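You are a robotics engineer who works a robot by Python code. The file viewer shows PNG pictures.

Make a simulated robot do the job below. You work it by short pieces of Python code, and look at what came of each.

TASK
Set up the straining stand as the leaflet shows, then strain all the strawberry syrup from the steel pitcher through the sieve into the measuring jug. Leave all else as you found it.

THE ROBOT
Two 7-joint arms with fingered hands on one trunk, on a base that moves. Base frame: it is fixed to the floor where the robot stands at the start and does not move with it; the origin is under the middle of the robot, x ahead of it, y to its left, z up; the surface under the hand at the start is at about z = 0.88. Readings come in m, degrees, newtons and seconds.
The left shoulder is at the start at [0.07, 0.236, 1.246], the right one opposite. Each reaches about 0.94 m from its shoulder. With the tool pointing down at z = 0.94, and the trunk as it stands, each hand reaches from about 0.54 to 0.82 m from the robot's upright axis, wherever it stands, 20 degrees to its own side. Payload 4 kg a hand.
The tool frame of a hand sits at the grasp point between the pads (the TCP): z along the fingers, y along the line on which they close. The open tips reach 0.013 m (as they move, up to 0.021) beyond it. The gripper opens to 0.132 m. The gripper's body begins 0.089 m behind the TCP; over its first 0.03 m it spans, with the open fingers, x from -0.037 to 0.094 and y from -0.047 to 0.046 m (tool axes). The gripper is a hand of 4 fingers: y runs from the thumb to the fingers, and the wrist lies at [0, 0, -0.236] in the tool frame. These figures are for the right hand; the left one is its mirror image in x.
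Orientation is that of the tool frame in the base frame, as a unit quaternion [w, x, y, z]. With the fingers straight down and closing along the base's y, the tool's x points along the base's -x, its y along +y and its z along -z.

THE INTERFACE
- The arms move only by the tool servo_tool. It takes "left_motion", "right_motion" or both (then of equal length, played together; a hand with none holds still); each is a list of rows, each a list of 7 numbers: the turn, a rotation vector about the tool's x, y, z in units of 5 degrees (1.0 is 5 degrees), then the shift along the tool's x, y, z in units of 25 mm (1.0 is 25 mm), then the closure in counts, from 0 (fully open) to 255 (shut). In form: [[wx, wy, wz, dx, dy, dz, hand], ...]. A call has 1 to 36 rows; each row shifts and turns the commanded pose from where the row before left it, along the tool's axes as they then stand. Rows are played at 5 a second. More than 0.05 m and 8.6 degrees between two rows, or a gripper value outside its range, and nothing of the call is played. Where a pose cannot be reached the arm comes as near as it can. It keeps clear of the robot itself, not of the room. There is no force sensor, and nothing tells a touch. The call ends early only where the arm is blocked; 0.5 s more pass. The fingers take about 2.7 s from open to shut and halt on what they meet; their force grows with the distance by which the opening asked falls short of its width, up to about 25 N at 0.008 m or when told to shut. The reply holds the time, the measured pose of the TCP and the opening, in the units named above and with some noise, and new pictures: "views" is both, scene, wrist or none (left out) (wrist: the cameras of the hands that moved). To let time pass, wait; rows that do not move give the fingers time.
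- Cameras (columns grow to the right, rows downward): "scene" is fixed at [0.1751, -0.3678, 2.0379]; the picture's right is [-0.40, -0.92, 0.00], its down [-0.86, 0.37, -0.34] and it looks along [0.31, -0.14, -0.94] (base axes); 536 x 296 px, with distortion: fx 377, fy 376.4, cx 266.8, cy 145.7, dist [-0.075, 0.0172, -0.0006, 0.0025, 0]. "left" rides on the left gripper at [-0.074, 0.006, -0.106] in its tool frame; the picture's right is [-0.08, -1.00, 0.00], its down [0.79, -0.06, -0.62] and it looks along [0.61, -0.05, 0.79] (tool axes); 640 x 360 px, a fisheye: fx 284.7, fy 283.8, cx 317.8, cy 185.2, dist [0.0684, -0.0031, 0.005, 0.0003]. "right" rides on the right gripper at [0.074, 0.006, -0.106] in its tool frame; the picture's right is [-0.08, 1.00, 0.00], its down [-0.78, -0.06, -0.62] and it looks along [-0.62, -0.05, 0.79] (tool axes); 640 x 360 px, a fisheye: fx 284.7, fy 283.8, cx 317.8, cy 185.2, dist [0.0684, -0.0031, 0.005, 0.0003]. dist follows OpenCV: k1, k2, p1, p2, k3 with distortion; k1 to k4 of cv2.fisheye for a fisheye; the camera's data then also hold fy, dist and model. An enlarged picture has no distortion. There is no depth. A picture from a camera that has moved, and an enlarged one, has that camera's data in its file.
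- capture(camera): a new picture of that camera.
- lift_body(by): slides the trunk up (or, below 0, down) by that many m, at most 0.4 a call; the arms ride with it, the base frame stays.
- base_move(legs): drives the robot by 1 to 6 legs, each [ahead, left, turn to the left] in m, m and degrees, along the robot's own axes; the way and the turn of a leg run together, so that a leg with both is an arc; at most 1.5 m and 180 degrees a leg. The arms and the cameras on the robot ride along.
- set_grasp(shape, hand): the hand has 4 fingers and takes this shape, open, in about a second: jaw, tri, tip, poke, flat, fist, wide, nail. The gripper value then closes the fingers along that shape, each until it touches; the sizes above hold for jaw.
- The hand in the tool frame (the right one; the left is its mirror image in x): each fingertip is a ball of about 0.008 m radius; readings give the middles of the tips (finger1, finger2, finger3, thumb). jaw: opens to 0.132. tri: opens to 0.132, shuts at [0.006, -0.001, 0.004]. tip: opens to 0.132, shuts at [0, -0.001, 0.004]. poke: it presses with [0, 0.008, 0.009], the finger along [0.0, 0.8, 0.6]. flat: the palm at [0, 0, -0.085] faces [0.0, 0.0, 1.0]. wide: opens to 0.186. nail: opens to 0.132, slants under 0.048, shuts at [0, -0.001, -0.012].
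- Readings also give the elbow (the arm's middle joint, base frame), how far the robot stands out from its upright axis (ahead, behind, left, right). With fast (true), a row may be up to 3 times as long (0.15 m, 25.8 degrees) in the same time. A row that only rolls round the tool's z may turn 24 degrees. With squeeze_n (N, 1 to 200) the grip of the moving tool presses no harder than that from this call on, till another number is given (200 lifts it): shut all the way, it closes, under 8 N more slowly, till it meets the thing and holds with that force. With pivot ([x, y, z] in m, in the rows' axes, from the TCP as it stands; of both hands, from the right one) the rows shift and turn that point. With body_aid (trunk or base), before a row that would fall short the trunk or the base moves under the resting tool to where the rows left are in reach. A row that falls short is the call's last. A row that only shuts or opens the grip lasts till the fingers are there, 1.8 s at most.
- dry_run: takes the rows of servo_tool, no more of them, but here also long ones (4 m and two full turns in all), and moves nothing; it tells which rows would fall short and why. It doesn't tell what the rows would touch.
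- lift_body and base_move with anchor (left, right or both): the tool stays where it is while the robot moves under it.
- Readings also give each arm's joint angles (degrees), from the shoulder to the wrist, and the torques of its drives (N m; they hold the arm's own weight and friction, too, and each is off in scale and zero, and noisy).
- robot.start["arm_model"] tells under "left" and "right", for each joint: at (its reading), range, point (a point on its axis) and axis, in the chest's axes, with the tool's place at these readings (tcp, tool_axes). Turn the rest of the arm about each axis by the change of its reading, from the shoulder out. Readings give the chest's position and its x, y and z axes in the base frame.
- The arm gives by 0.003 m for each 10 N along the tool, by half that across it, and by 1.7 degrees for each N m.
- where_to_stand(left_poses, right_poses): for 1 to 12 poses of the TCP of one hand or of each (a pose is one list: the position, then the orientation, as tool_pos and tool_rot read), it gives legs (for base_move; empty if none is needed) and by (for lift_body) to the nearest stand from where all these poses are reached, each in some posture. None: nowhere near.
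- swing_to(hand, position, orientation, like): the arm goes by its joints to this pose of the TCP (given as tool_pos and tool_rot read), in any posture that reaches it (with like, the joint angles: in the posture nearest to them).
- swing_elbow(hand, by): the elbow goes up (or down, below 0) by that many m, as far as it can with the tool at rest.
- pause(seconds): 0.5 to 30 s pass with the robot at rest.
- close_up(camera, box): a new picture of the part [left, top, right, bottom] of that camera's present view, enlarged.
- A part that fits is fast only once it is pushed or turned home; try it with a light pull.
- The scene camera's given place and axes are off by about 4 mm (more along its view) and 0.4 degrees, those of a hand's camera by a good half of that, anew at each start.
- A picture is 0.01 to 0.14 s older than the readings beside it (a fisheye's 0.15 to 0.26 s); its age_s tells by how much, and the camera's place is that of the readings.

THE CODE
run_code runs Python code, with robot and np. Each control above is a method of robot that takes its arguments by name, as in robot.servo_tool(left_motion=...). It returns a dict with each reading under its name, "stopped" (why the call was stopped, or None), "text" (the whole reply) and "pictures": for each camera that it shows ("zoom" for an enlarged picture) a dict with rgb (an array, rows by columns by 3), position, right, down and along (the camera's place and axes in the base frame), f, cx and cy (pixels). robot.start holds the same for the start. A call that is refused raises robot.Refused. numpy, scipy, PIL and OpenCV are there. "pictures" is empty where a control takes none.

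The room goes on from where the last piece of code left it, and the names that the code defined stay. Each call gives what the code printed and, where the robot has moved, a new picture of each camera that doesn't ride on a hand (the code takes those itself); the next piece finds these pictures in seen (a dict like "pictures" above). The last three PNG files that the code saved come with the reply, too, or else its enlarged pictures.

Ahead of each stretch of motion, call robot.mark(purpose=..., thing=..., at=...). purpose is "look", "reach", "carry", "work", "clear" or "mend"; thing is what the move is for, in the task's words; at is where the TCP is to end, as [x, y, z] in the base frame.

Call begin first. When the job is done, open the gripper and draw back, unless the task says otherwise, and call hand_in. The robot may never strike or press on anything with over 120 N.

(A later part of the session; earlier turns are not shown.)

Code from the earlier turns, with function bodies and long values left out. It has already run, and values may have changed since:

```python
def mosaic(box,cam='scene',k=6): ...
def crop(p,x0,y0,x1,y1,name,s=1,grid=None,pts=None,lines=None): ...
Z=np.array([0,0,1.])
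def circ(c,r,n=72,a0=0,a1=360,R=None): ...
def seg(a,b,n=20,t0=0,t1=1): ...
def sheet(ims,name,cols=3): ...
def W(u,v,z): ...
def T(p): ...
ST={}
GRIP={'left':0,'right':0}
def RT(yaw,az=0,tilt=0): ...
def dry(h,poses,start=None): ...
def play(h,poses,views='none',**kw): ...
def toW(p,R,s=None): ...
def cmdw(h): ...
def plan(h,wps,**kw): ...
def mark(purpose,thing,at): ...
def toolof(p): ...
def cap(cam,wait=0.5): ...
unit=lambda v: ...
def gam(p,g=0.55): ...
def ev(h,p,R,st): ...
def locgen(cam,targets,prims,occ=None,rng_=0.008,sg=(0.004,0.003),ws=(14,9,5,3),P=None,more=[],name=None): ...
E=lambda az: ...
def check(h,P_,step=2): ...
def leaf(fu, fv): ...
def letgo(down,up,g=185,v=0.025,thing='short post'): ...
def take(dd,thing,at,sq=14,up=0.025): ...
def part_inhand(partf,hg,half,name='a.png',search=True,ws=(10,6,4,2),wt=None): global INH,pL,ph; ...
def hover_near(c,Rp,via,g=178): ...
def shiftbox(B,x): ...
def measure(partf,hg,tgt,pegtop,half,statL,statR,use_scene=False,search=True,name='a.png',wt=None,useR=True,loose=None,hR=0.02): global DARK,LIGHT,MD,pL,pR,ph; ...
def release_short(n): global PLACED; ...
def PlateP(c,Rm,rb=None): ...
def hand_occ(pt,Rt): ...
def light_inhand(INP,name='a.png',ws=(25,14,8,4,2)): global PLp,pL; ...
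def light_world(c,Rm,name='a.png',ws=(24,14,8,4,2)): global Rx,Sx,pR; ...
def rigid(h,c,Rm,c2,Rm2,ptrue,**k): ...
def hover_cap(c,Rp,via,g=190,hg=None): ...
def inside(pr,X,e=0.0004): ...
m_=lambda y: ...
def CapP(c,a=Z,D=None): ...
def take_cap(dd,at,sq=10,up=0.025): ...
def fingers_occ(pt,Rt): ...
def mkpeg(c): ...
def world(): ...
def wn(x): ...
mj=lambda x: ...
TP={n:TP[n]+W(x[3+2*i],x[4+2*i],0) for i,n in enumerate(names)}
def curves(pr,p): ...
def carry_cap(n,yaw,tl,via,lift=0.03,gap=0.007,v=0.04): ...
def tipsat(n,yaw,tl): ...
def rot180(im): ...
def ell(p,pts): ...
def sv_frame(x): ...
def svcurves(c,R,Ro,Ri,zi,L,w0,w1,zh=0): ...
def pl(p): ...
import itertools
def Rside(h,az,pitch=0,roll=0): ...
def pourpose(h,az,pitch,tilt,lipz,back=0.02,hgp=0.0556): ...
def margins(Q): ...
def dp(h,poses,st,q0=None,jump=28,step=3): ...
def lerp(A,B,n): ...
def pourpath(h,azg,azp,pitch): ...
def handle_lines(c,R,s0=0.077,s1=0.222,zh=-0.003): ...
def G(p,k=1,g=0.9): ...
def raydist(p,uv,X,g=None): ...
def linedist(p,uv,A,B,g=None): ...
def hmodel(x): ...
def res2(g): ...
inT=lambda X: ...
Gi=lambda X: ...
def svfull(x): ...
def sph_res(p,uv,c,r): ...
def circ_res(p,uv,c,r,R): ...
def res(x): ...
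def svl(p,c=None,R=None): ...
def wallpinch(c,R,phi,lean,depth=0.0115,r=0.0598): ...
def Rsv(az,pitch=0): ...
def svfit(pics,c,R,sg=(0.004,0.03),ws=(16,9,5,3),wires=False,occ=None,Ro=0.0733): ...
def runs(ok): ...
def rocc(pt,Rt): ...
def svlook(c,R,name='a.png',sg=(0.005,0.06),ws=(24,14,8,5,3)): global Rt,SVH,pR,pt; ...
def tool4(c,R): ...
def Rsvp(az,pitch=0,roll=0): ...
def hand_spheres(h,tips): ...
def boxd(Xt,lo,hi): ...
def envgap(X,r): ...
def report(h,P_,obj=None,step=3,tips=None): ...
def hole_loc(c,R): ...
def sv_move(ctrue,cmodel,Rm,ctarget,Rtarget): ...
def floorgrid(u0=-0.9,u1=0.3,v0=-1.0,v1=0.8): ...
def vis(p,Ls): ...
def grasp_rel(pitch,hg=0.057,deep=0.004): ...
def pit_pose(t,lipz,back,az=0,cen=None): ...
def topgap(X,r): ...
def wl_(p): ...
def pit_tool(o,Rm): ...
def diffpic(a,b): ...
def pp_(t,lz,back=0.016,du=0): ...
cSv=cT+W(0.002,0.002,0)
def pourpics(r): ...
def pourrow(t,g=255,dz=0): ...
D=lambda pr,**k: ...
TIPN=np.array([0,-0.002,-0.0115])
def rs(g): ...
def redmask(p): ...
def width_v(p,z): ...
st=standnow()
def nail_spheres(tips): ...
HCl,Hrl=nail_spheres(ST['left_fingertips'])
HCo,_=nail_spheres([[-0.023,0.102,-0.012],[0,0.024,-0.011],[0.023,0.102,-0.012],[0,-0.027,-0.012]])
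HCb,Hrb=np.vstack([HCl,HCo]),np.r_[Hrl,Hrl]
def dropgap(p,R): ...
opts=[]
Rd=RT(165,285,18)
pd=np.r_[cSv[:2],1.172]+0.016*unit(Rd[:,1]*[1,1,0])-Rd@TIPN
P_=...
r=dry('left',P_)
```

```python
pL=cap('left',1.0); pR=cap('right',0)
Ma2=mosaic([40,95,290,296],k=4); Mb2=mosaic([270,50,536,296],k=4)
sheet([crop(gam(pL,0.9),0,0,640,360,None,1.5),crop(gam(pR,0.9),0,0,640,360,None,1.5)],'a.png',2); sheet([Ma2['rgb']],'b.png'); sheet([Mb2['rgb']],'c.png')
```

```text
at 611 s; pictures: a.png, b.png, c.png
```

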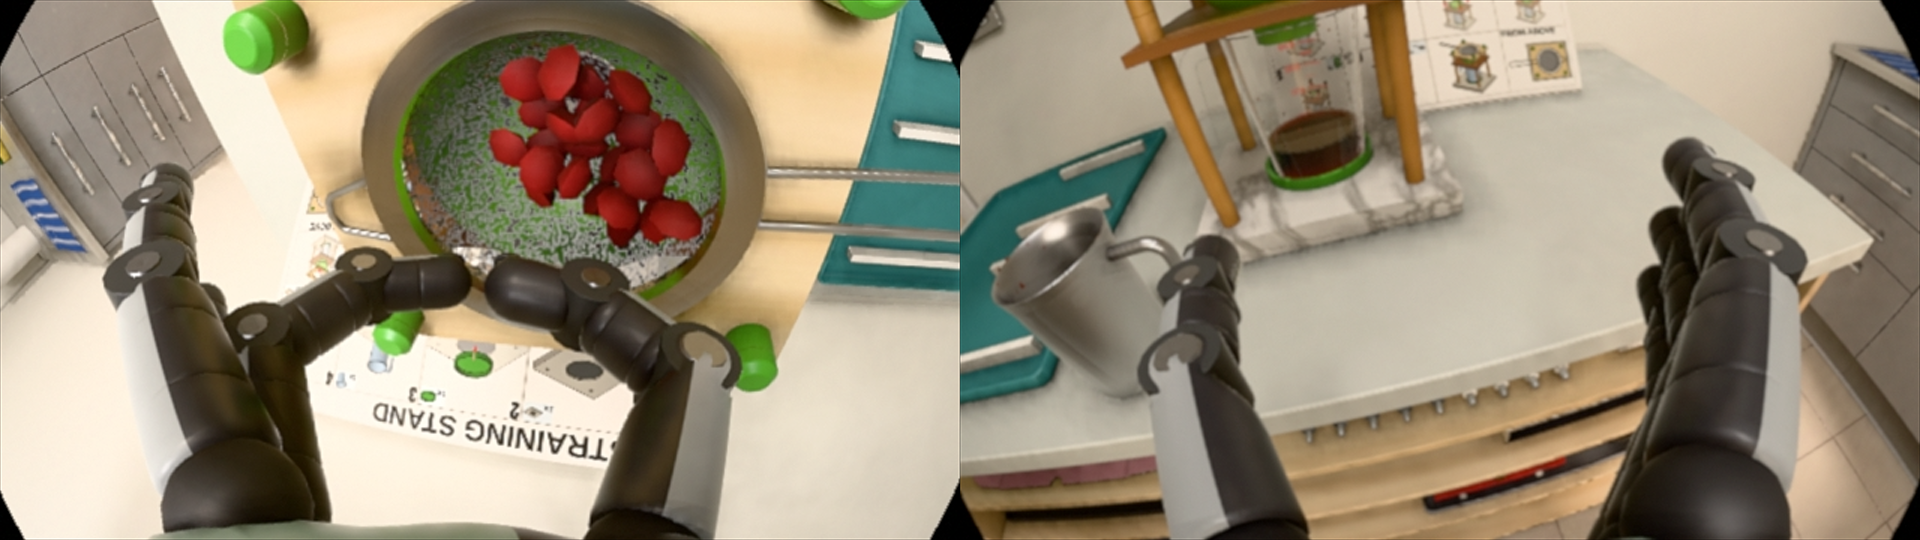

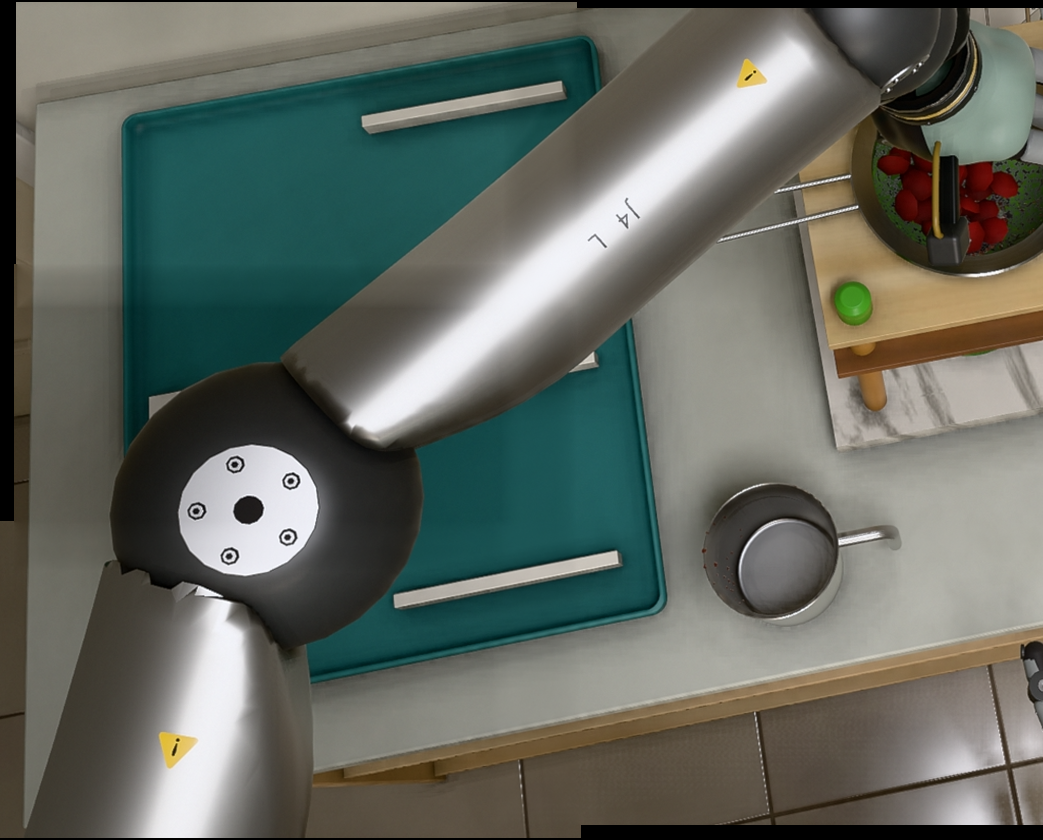

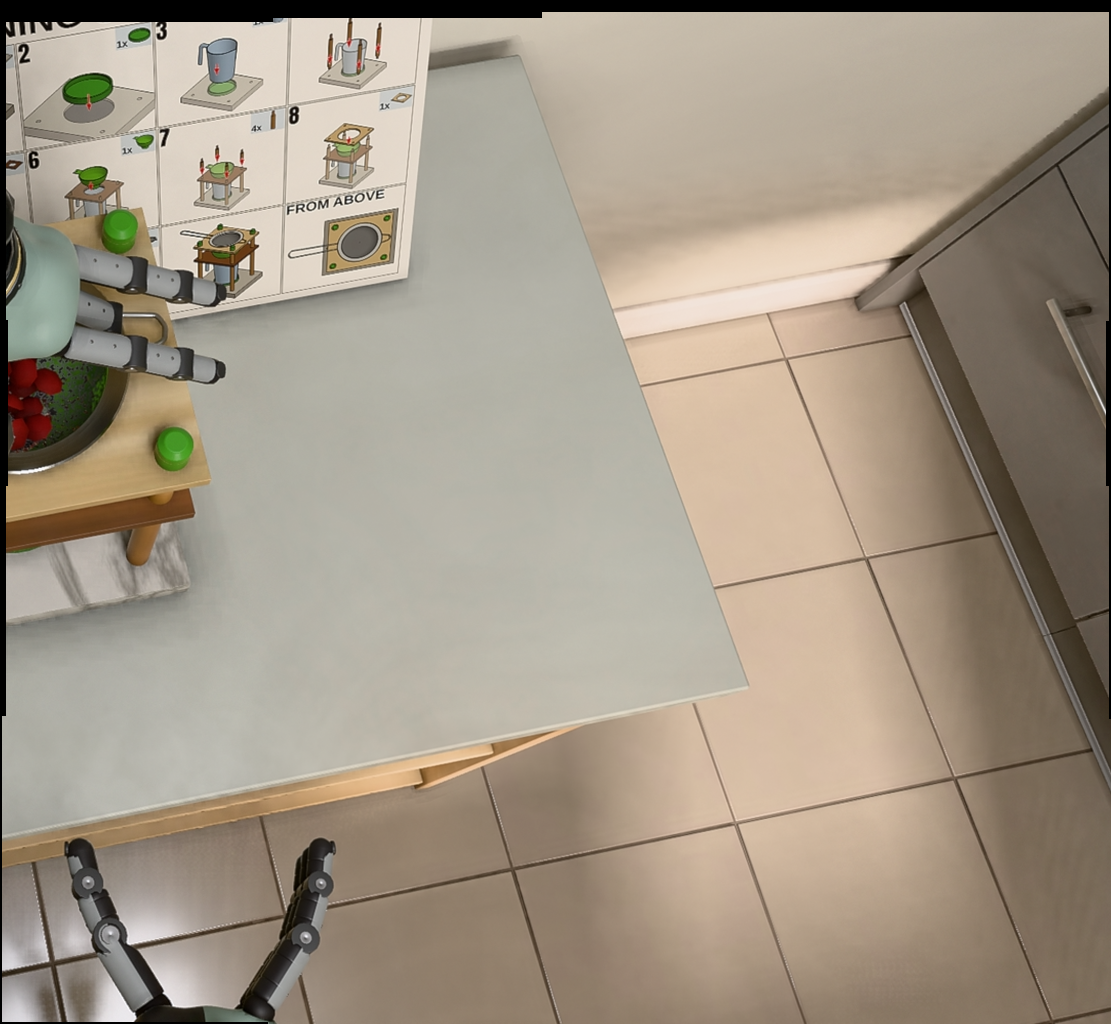

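```python
p0,R0_=cmdw('left'); print(p0,T(p0), GRIP)
wps=[dict(p=p0+np.array([0,0,0.05]),g=220,v=0.025),
     dict(p=W(0.56,-0.22,1.27),g=110,v=0.045),
     dict(p=W(0.38,0.03,1.22),g=0,v=0.045)]
Pc=plan('left',wps)
print(len(Pc))
for q in Pc:
    p,R=toW(q[0],q[1]); print(np.round(T(p),3),int(q[2]),int(1000*dropgap(p,R)))
check('left',Pc,1); dry('left',Pc);
```

```text
[ 0.4898 -0.5299  1.1916] [ 0.5907 -0.4145  1.1916] {'left': 255, 'right': 0}
15
[ 0.591 -0.414  1.2  ] 248 31
[ 0.591 -0.414  1.221] 234 48
[ 0.587 -0.393  1.245] 207 63
[ 0.581 -0.35   1.251] 183 68
[ 0.574 -0.307  1.257] 158 74
[ 0.567 -0.263  1.264] 134 80
[ 0.555 -0.221  1.267] 111 84
[ 0.533 -0.183  1.263] 93 87
[ 0.508 -0.147  1.255] 78 100
[ 0.482 -0.112  1.248] 62 123
[ 0.457 -0.076  1.241] 46 141
[ 0.431 -0.041  1.234] 31 158
[ 0.406 -0.005  1.227] 15 183
[0.386 0.021 1.222] 3 206
[0.38 0.03 1.22] 0 214
[(26, 83), (26, 72), (26, 66), (27, 70), (26, 76), (24, 81), (25, 92), (23, 115), (22, 141), (17, 167), (15, 194), (7, 221), (-5, None), (-5, None), (-5, None), (-5, None)]
left hand would fall short: row 14 (row 14: joint 5 at its end (1 is at the shoulder); short by 0.013 m and 0.0 degrees; another posture of the arm reaches the last pose; with body_aid the robot looks for a place from which the rows are in reach)
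at 611 s; pictures: scene
```

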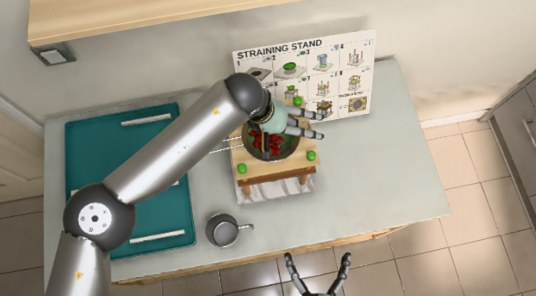

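```python
for end,Re in [(W(0.40,0.02,1.22),RT(125,285,10)),(W(0.38,0.03,1.22),RT(110,285,10)),(W(0.40,0.04,1.24),RT(120,0,10)),(W(0.45,-0.02,1.24),RT(140,285,15))]:
    wps=[dict(p=p0+np.array([0,0,0.05]),g=220,v=0.025),
         dict(p=W(0.56,-0.22,1.265),g=110,v=0.045),
         dict(p=end,R=Re,g=0,v=0.045)]
    Pc=plan('left',wps)
    print(T(end),len(Pc)); check('left',Pc,2); dry('left',Pc)
```

```text
[0.4  0.02 1.22] 15
[(26, 83), (26, 66), (26, 76), (24, 89), (20, 127), (16, 172), (3, 220), (-5, None), (-5, None)]
every row is in reach
[0.38 0.03 1.22] 16
[(26, 83), (26, 66), (26, 75), (24, 89), (21, 127), (15, 170), (6, 216), (-5, None), (-5, None)]
left hand would fall short: row 16 (row 16: joint 3, 5 at its end (1 is at the shoulder); short by 0.006 m and 1.0 degrees; another posture of the arm reaches the last pose; with body_aid the robot looks for a place from which the rows are in reach)
[0.4  0.04 1.24] 15
[(26, 83), (26, 66), (26, 76), (24, 91), (19, 134), (11, 185), (-5, None), (-5, None), (-5, None)]
every row is in reach
[ 0.45 -0.02  1.24] 14
[(26, 83), (25, 66), (26, 75), (25, 86), (21, 118), (16, 157), (8, 192), (9, 198)]
every row is in reach
at 611 s; pictures: scene
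```

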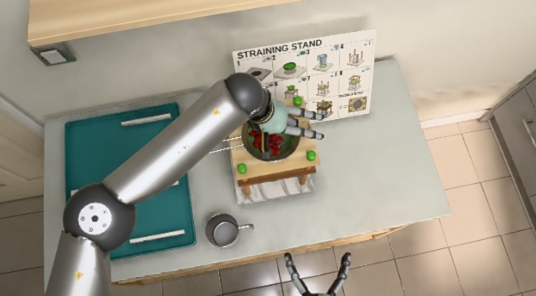

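```python
print(ST['left_elbow'] if 'left_elbow' in ST else ST.keys())
for end,Re in [(W(0.36,0.08,1.10),RT(110,0,15)),(W(0.36,0.15,1.12),RT(110,0,20)),(W(0.38,0.10,1.15),RT(120,0,25)),(W(0.34,0.12,1.15),RT(110,0,35))]:
    wps=[dict(p=p0+np.array([0,0,0.05]),g=220,v=0.025),
         dict(p=W(0.56,-0.22,1.265),g=110,v=0.045),
         dict(p=end,R=Re,g=0,v=0.045)]
    Pc=plan('left',wps)
    print(T(end),len(Pc)); check('left',Pc,2); dry('left',Pc)
    print([int(1000*dropgap(*toW(q[0],q[1]))) for q in Pc])
```

```text
[0.3482, -0.177, 1.5003]
[0.36 0.08 1.1 ] 17
[(26, 83), (26, 66), (26, 76), (25, 92), (20, 142), (16, 201), (12, 253), (-5, None), (-5, None), (-5, None)]
every row is in reach
[31, 48, 63, 66, 71, 76, 77, 71, 72, 86, 110, 141, 175, 209, 244, 270, 279]
[0.36 0.15 1.12] 18
[(26, 83), (26, 66), (26, 76), (25, 93), (19, 140), (16, 195), (3, 250), (-5, None), (-5, None), (-5, None)]
left hand would fall short: row 15, 16, 17, 18 (row 15: joint 5 at its end (1 is at the shoulder); short by 0.019 m and 3.0 degrees; another posture of the arm reaches the last pose; with body_aid the robot looks for a place from which the rows are in reach)
[31, 48, 63, 66, 71, 77, 78, 76, 79, 95, 119, 144, 179, 220, 265, 302, 330, 339]
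[0.38 0.1  1.15] 17
[(26, 83), (26, 66), (26, 76), (24, 91), (19, 142), (14, 204), (2, 268), (-5, None), (-5, None), (-5, None)]
left hand would fall short: row 15, 16, 17 (row 15: joint 3, 4, 5 at its end (1 is at the shoulder); short by 0.015 m and 2.0 degrees; the last pose is in reach with the trunk moved by -0.25 m; with body_aid the robot looks for a place from which the rows are in reach)
[31, 48, 63, 66, 71, 76, 79, 77, 81, 95, 116, 137, 169, 207, 249, 283, 294]
[0.34 0.12 1.15] 18
[(26, 83), (26, 66), (26, 76), (23, 91), (21, 149), (14, 220), (-5, None), (-5, None), (-5, None), (-5, None)]
left hand would fall short: row 14, 15, 16, 17, 18 (row 14: joint 4, 5 at its end (1 is at the shoulder); short by 0.017 m and 3.0 degrees; the last pose is in reach with the trunk moved by -0.35 m; with body_aid the robot looks for a place from which the rows are in reach)
[31, 47, 63, 66, 71, 76, 79, 79, 84, 99, 122, 148, 179, 217, 259, 295, 322, 331]
at 611 s; pictures: scene
```

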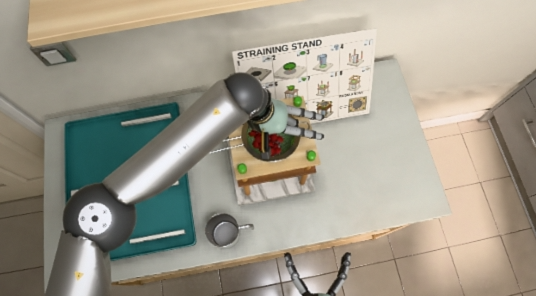

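```python
end,Re=W(0.39,0.06,1.11),RT(115,0,12)
wps=[dict(p=p0+np.array([0,0,0.05]),g=220,v=0.025),
     dict(p=W(0.56,-0.22,1.265),g=110,v=0.045),
     dict(p=end,R=Re,g=0,v=0.045)]
Pc=plan('left',wps)
r=dry('left',Pc)
assert 'every row' in r['text']
print([int(1000*dropgap(*toW(q[0],q[1]))) for q in Pc])
mark('clear','sieve',end)
r=play('left',Pc,squeeze_n=200)
pl=cap('left')
from PIL import Image
Image.fromarray(pl['rgb']).resize((1280,720),Image.LANCZOS).save('/tmp/fl.png')
m=mosaic([40,30,460,290],k=4)
print(m['rgb'].shape)
Image.fromarray(m['rgb']).save('/tmp/fm.png')
```

```text
every row is in reach
[31, 47, 62, 65, 70, 75, 78, 73, 69, 75, 93, 119, 150, 184, 217, 241, 249]
left t=615.2 T [0.3932 0.0584 1.1113] err mm [ 3.2 -1.7  1.3] deg [ 0.04 -0.06  0.19] open 0.0592 q [111.5, 86.3, -119.9, 137.2, -79.4, -16.9, 6.6] chest z 1.4516 stopped None
(1087, 1743, 3)
at 616 s; pictures: scene, fl.png, fm.png
```

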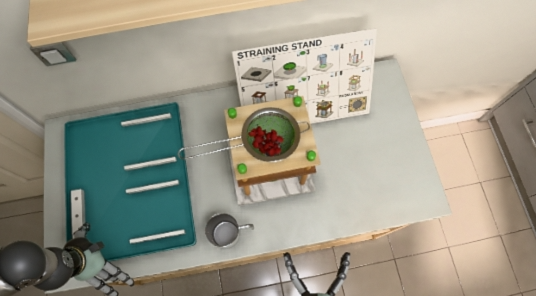

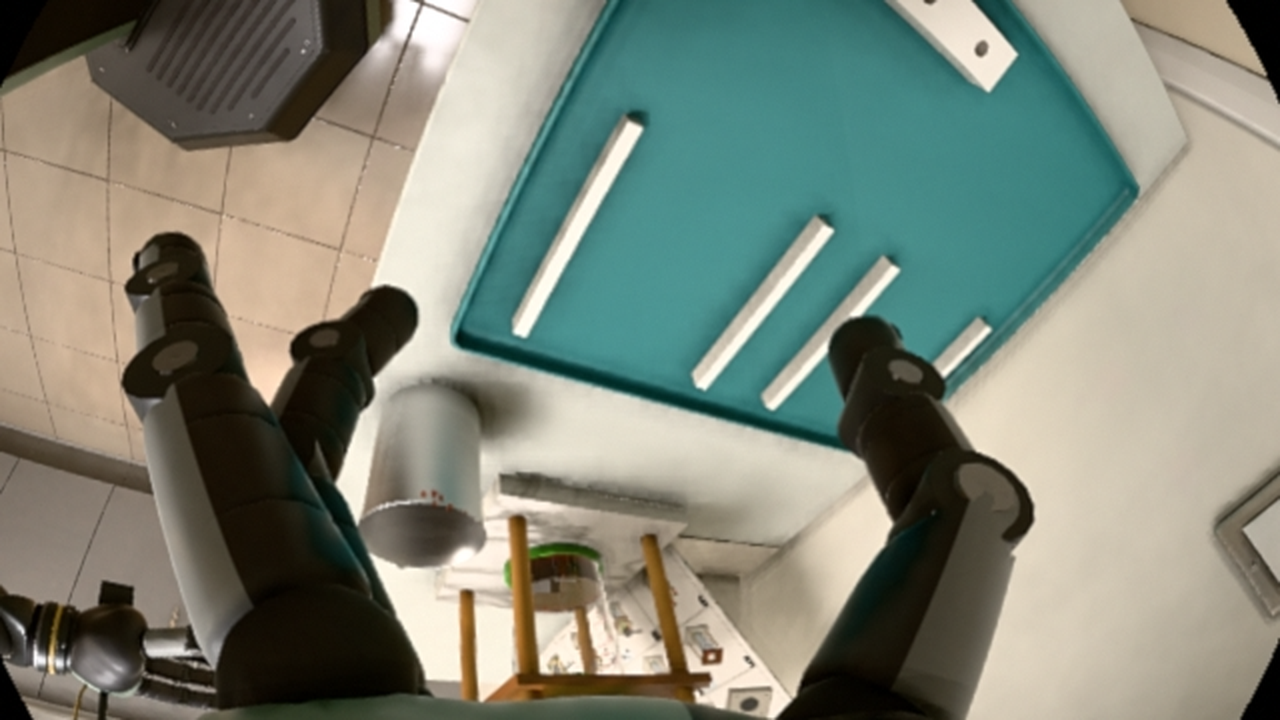

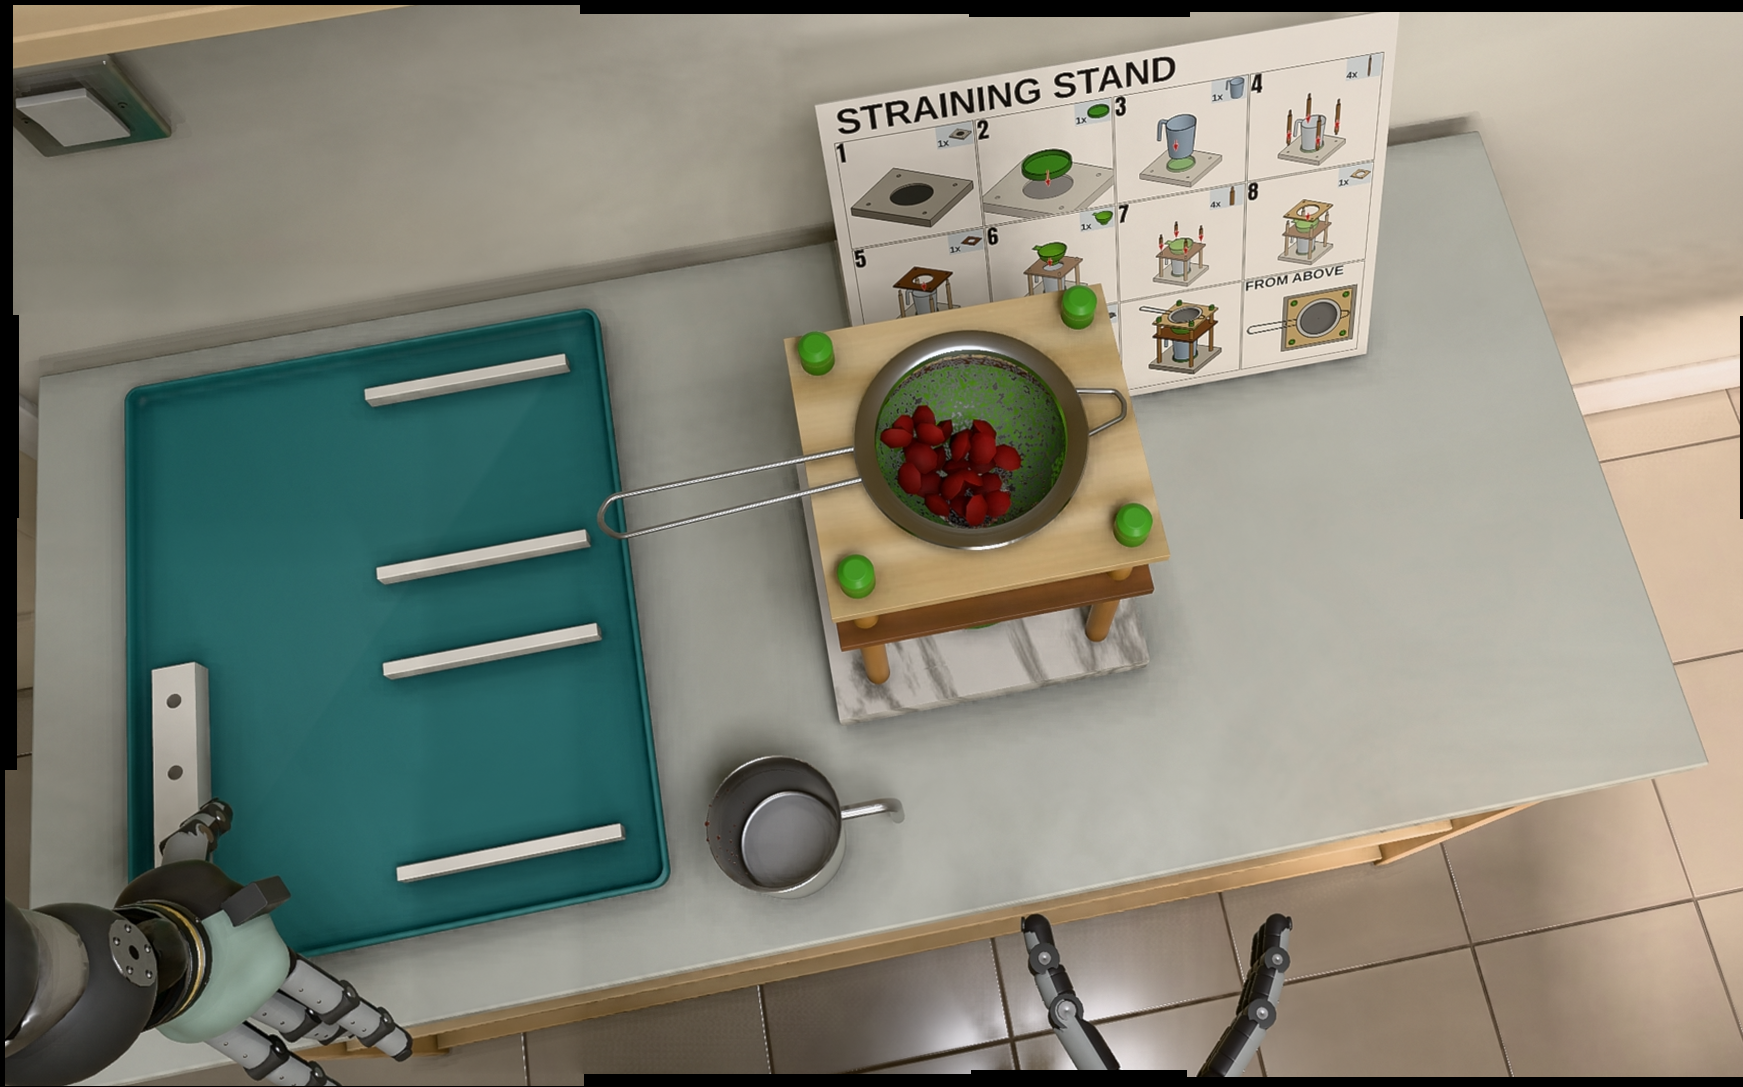

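```python
z1=robot.close_up(camera='left',box=[200,225,400,360])['pictures']['zoom']
Image.fromarray(z1['rgb'][::-1,::-1].copy()).resize((1200,int(1200*z1['rgb'].shape[0]/z1['rgb'].shape[1])),Image.LANCZOS).save('/tmp/f1.png')
pr=cap('right')
Image.fromarray(pr['rgb']).resize((1280,720),Image.LANCZOS).save('/tmp/f2.png')
m=mosaic([215,85,335,215],k=6)
Image.fromarray(m['rgb']).save('/tmp/f3.png')
print(ST['left_fingertips'])
```

```text
[[-0.0239, 0.1024, -0.0117], [-0.0006, 0.0404, 0.0005], [0.0225, 0.1009, -0.0106], [-0.001, -0.0415, 0.0002]]
at 616 s; pictures: f1.png, f2.png, f3.png
```

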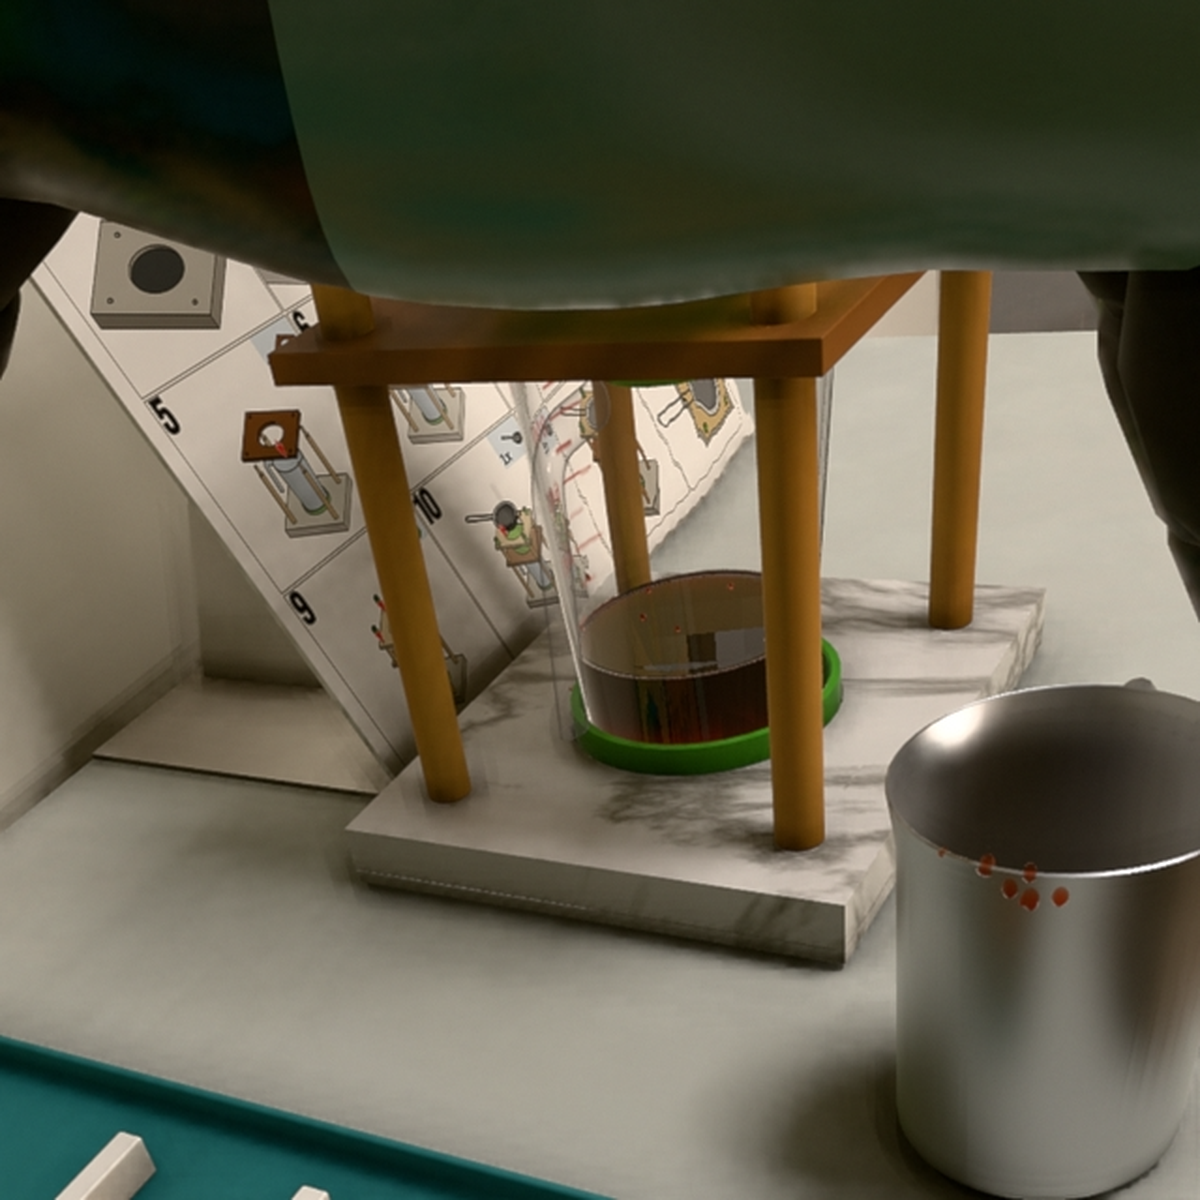

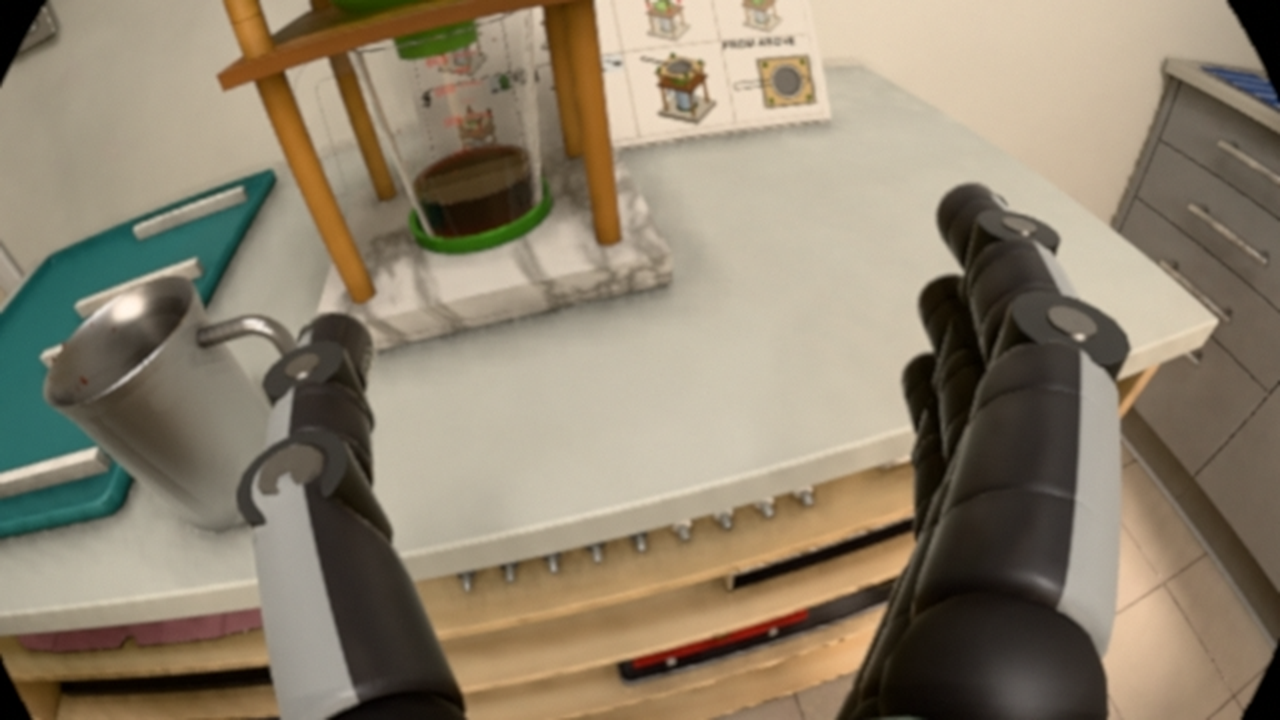

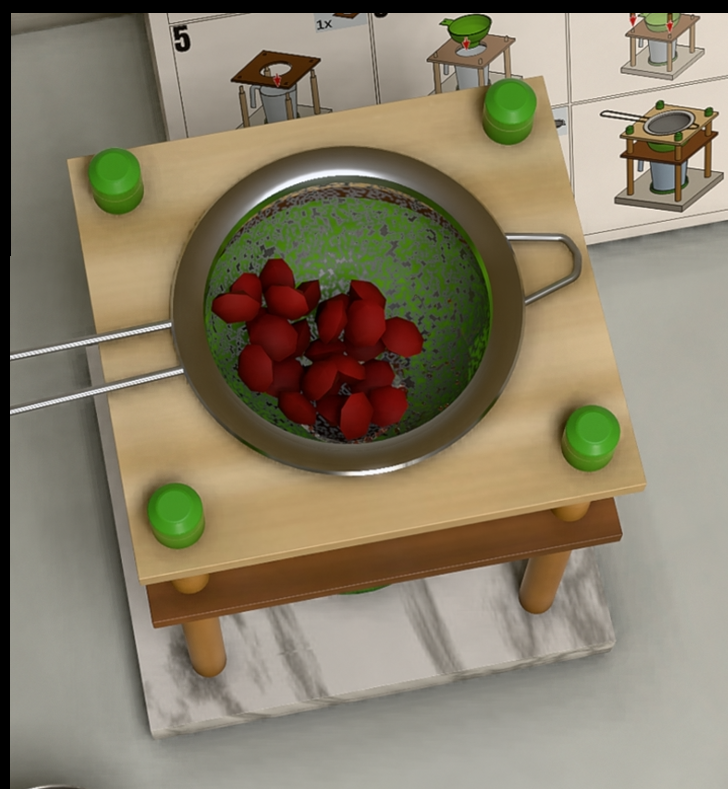

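```python
r=robot.capture(camera='scene')
print({k:v for k,v in r.items() if 'open' in k or 'tool_pos' in k or 'fingertips' in k})
print(r['text'][:800])
```

```text
{}
taken
at 616 s; pictures: none, as the robot has not moved
```

```python
r=robot.pause(seconds=0.5)
print({k:v for k,v in r.items() if 'open' in k or 'tool_pos' in k})
```

```text
{'left_tool_pos': [0.3951, -0.0231, 1.111], 'left_opening': 0.1314, 'right_tool_pos': [0.1831, -0.5057, 1.0317], 'right_opening': 0.1315}
at 617 s; pictures: scene
```

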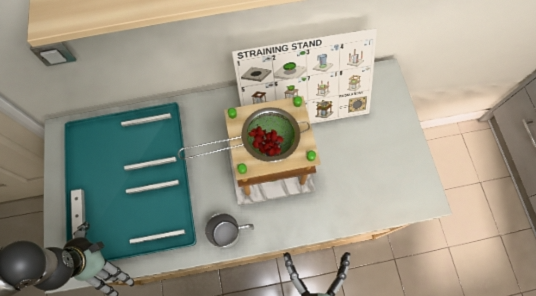

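Request:
hand_in()

```text
Handed in.
```

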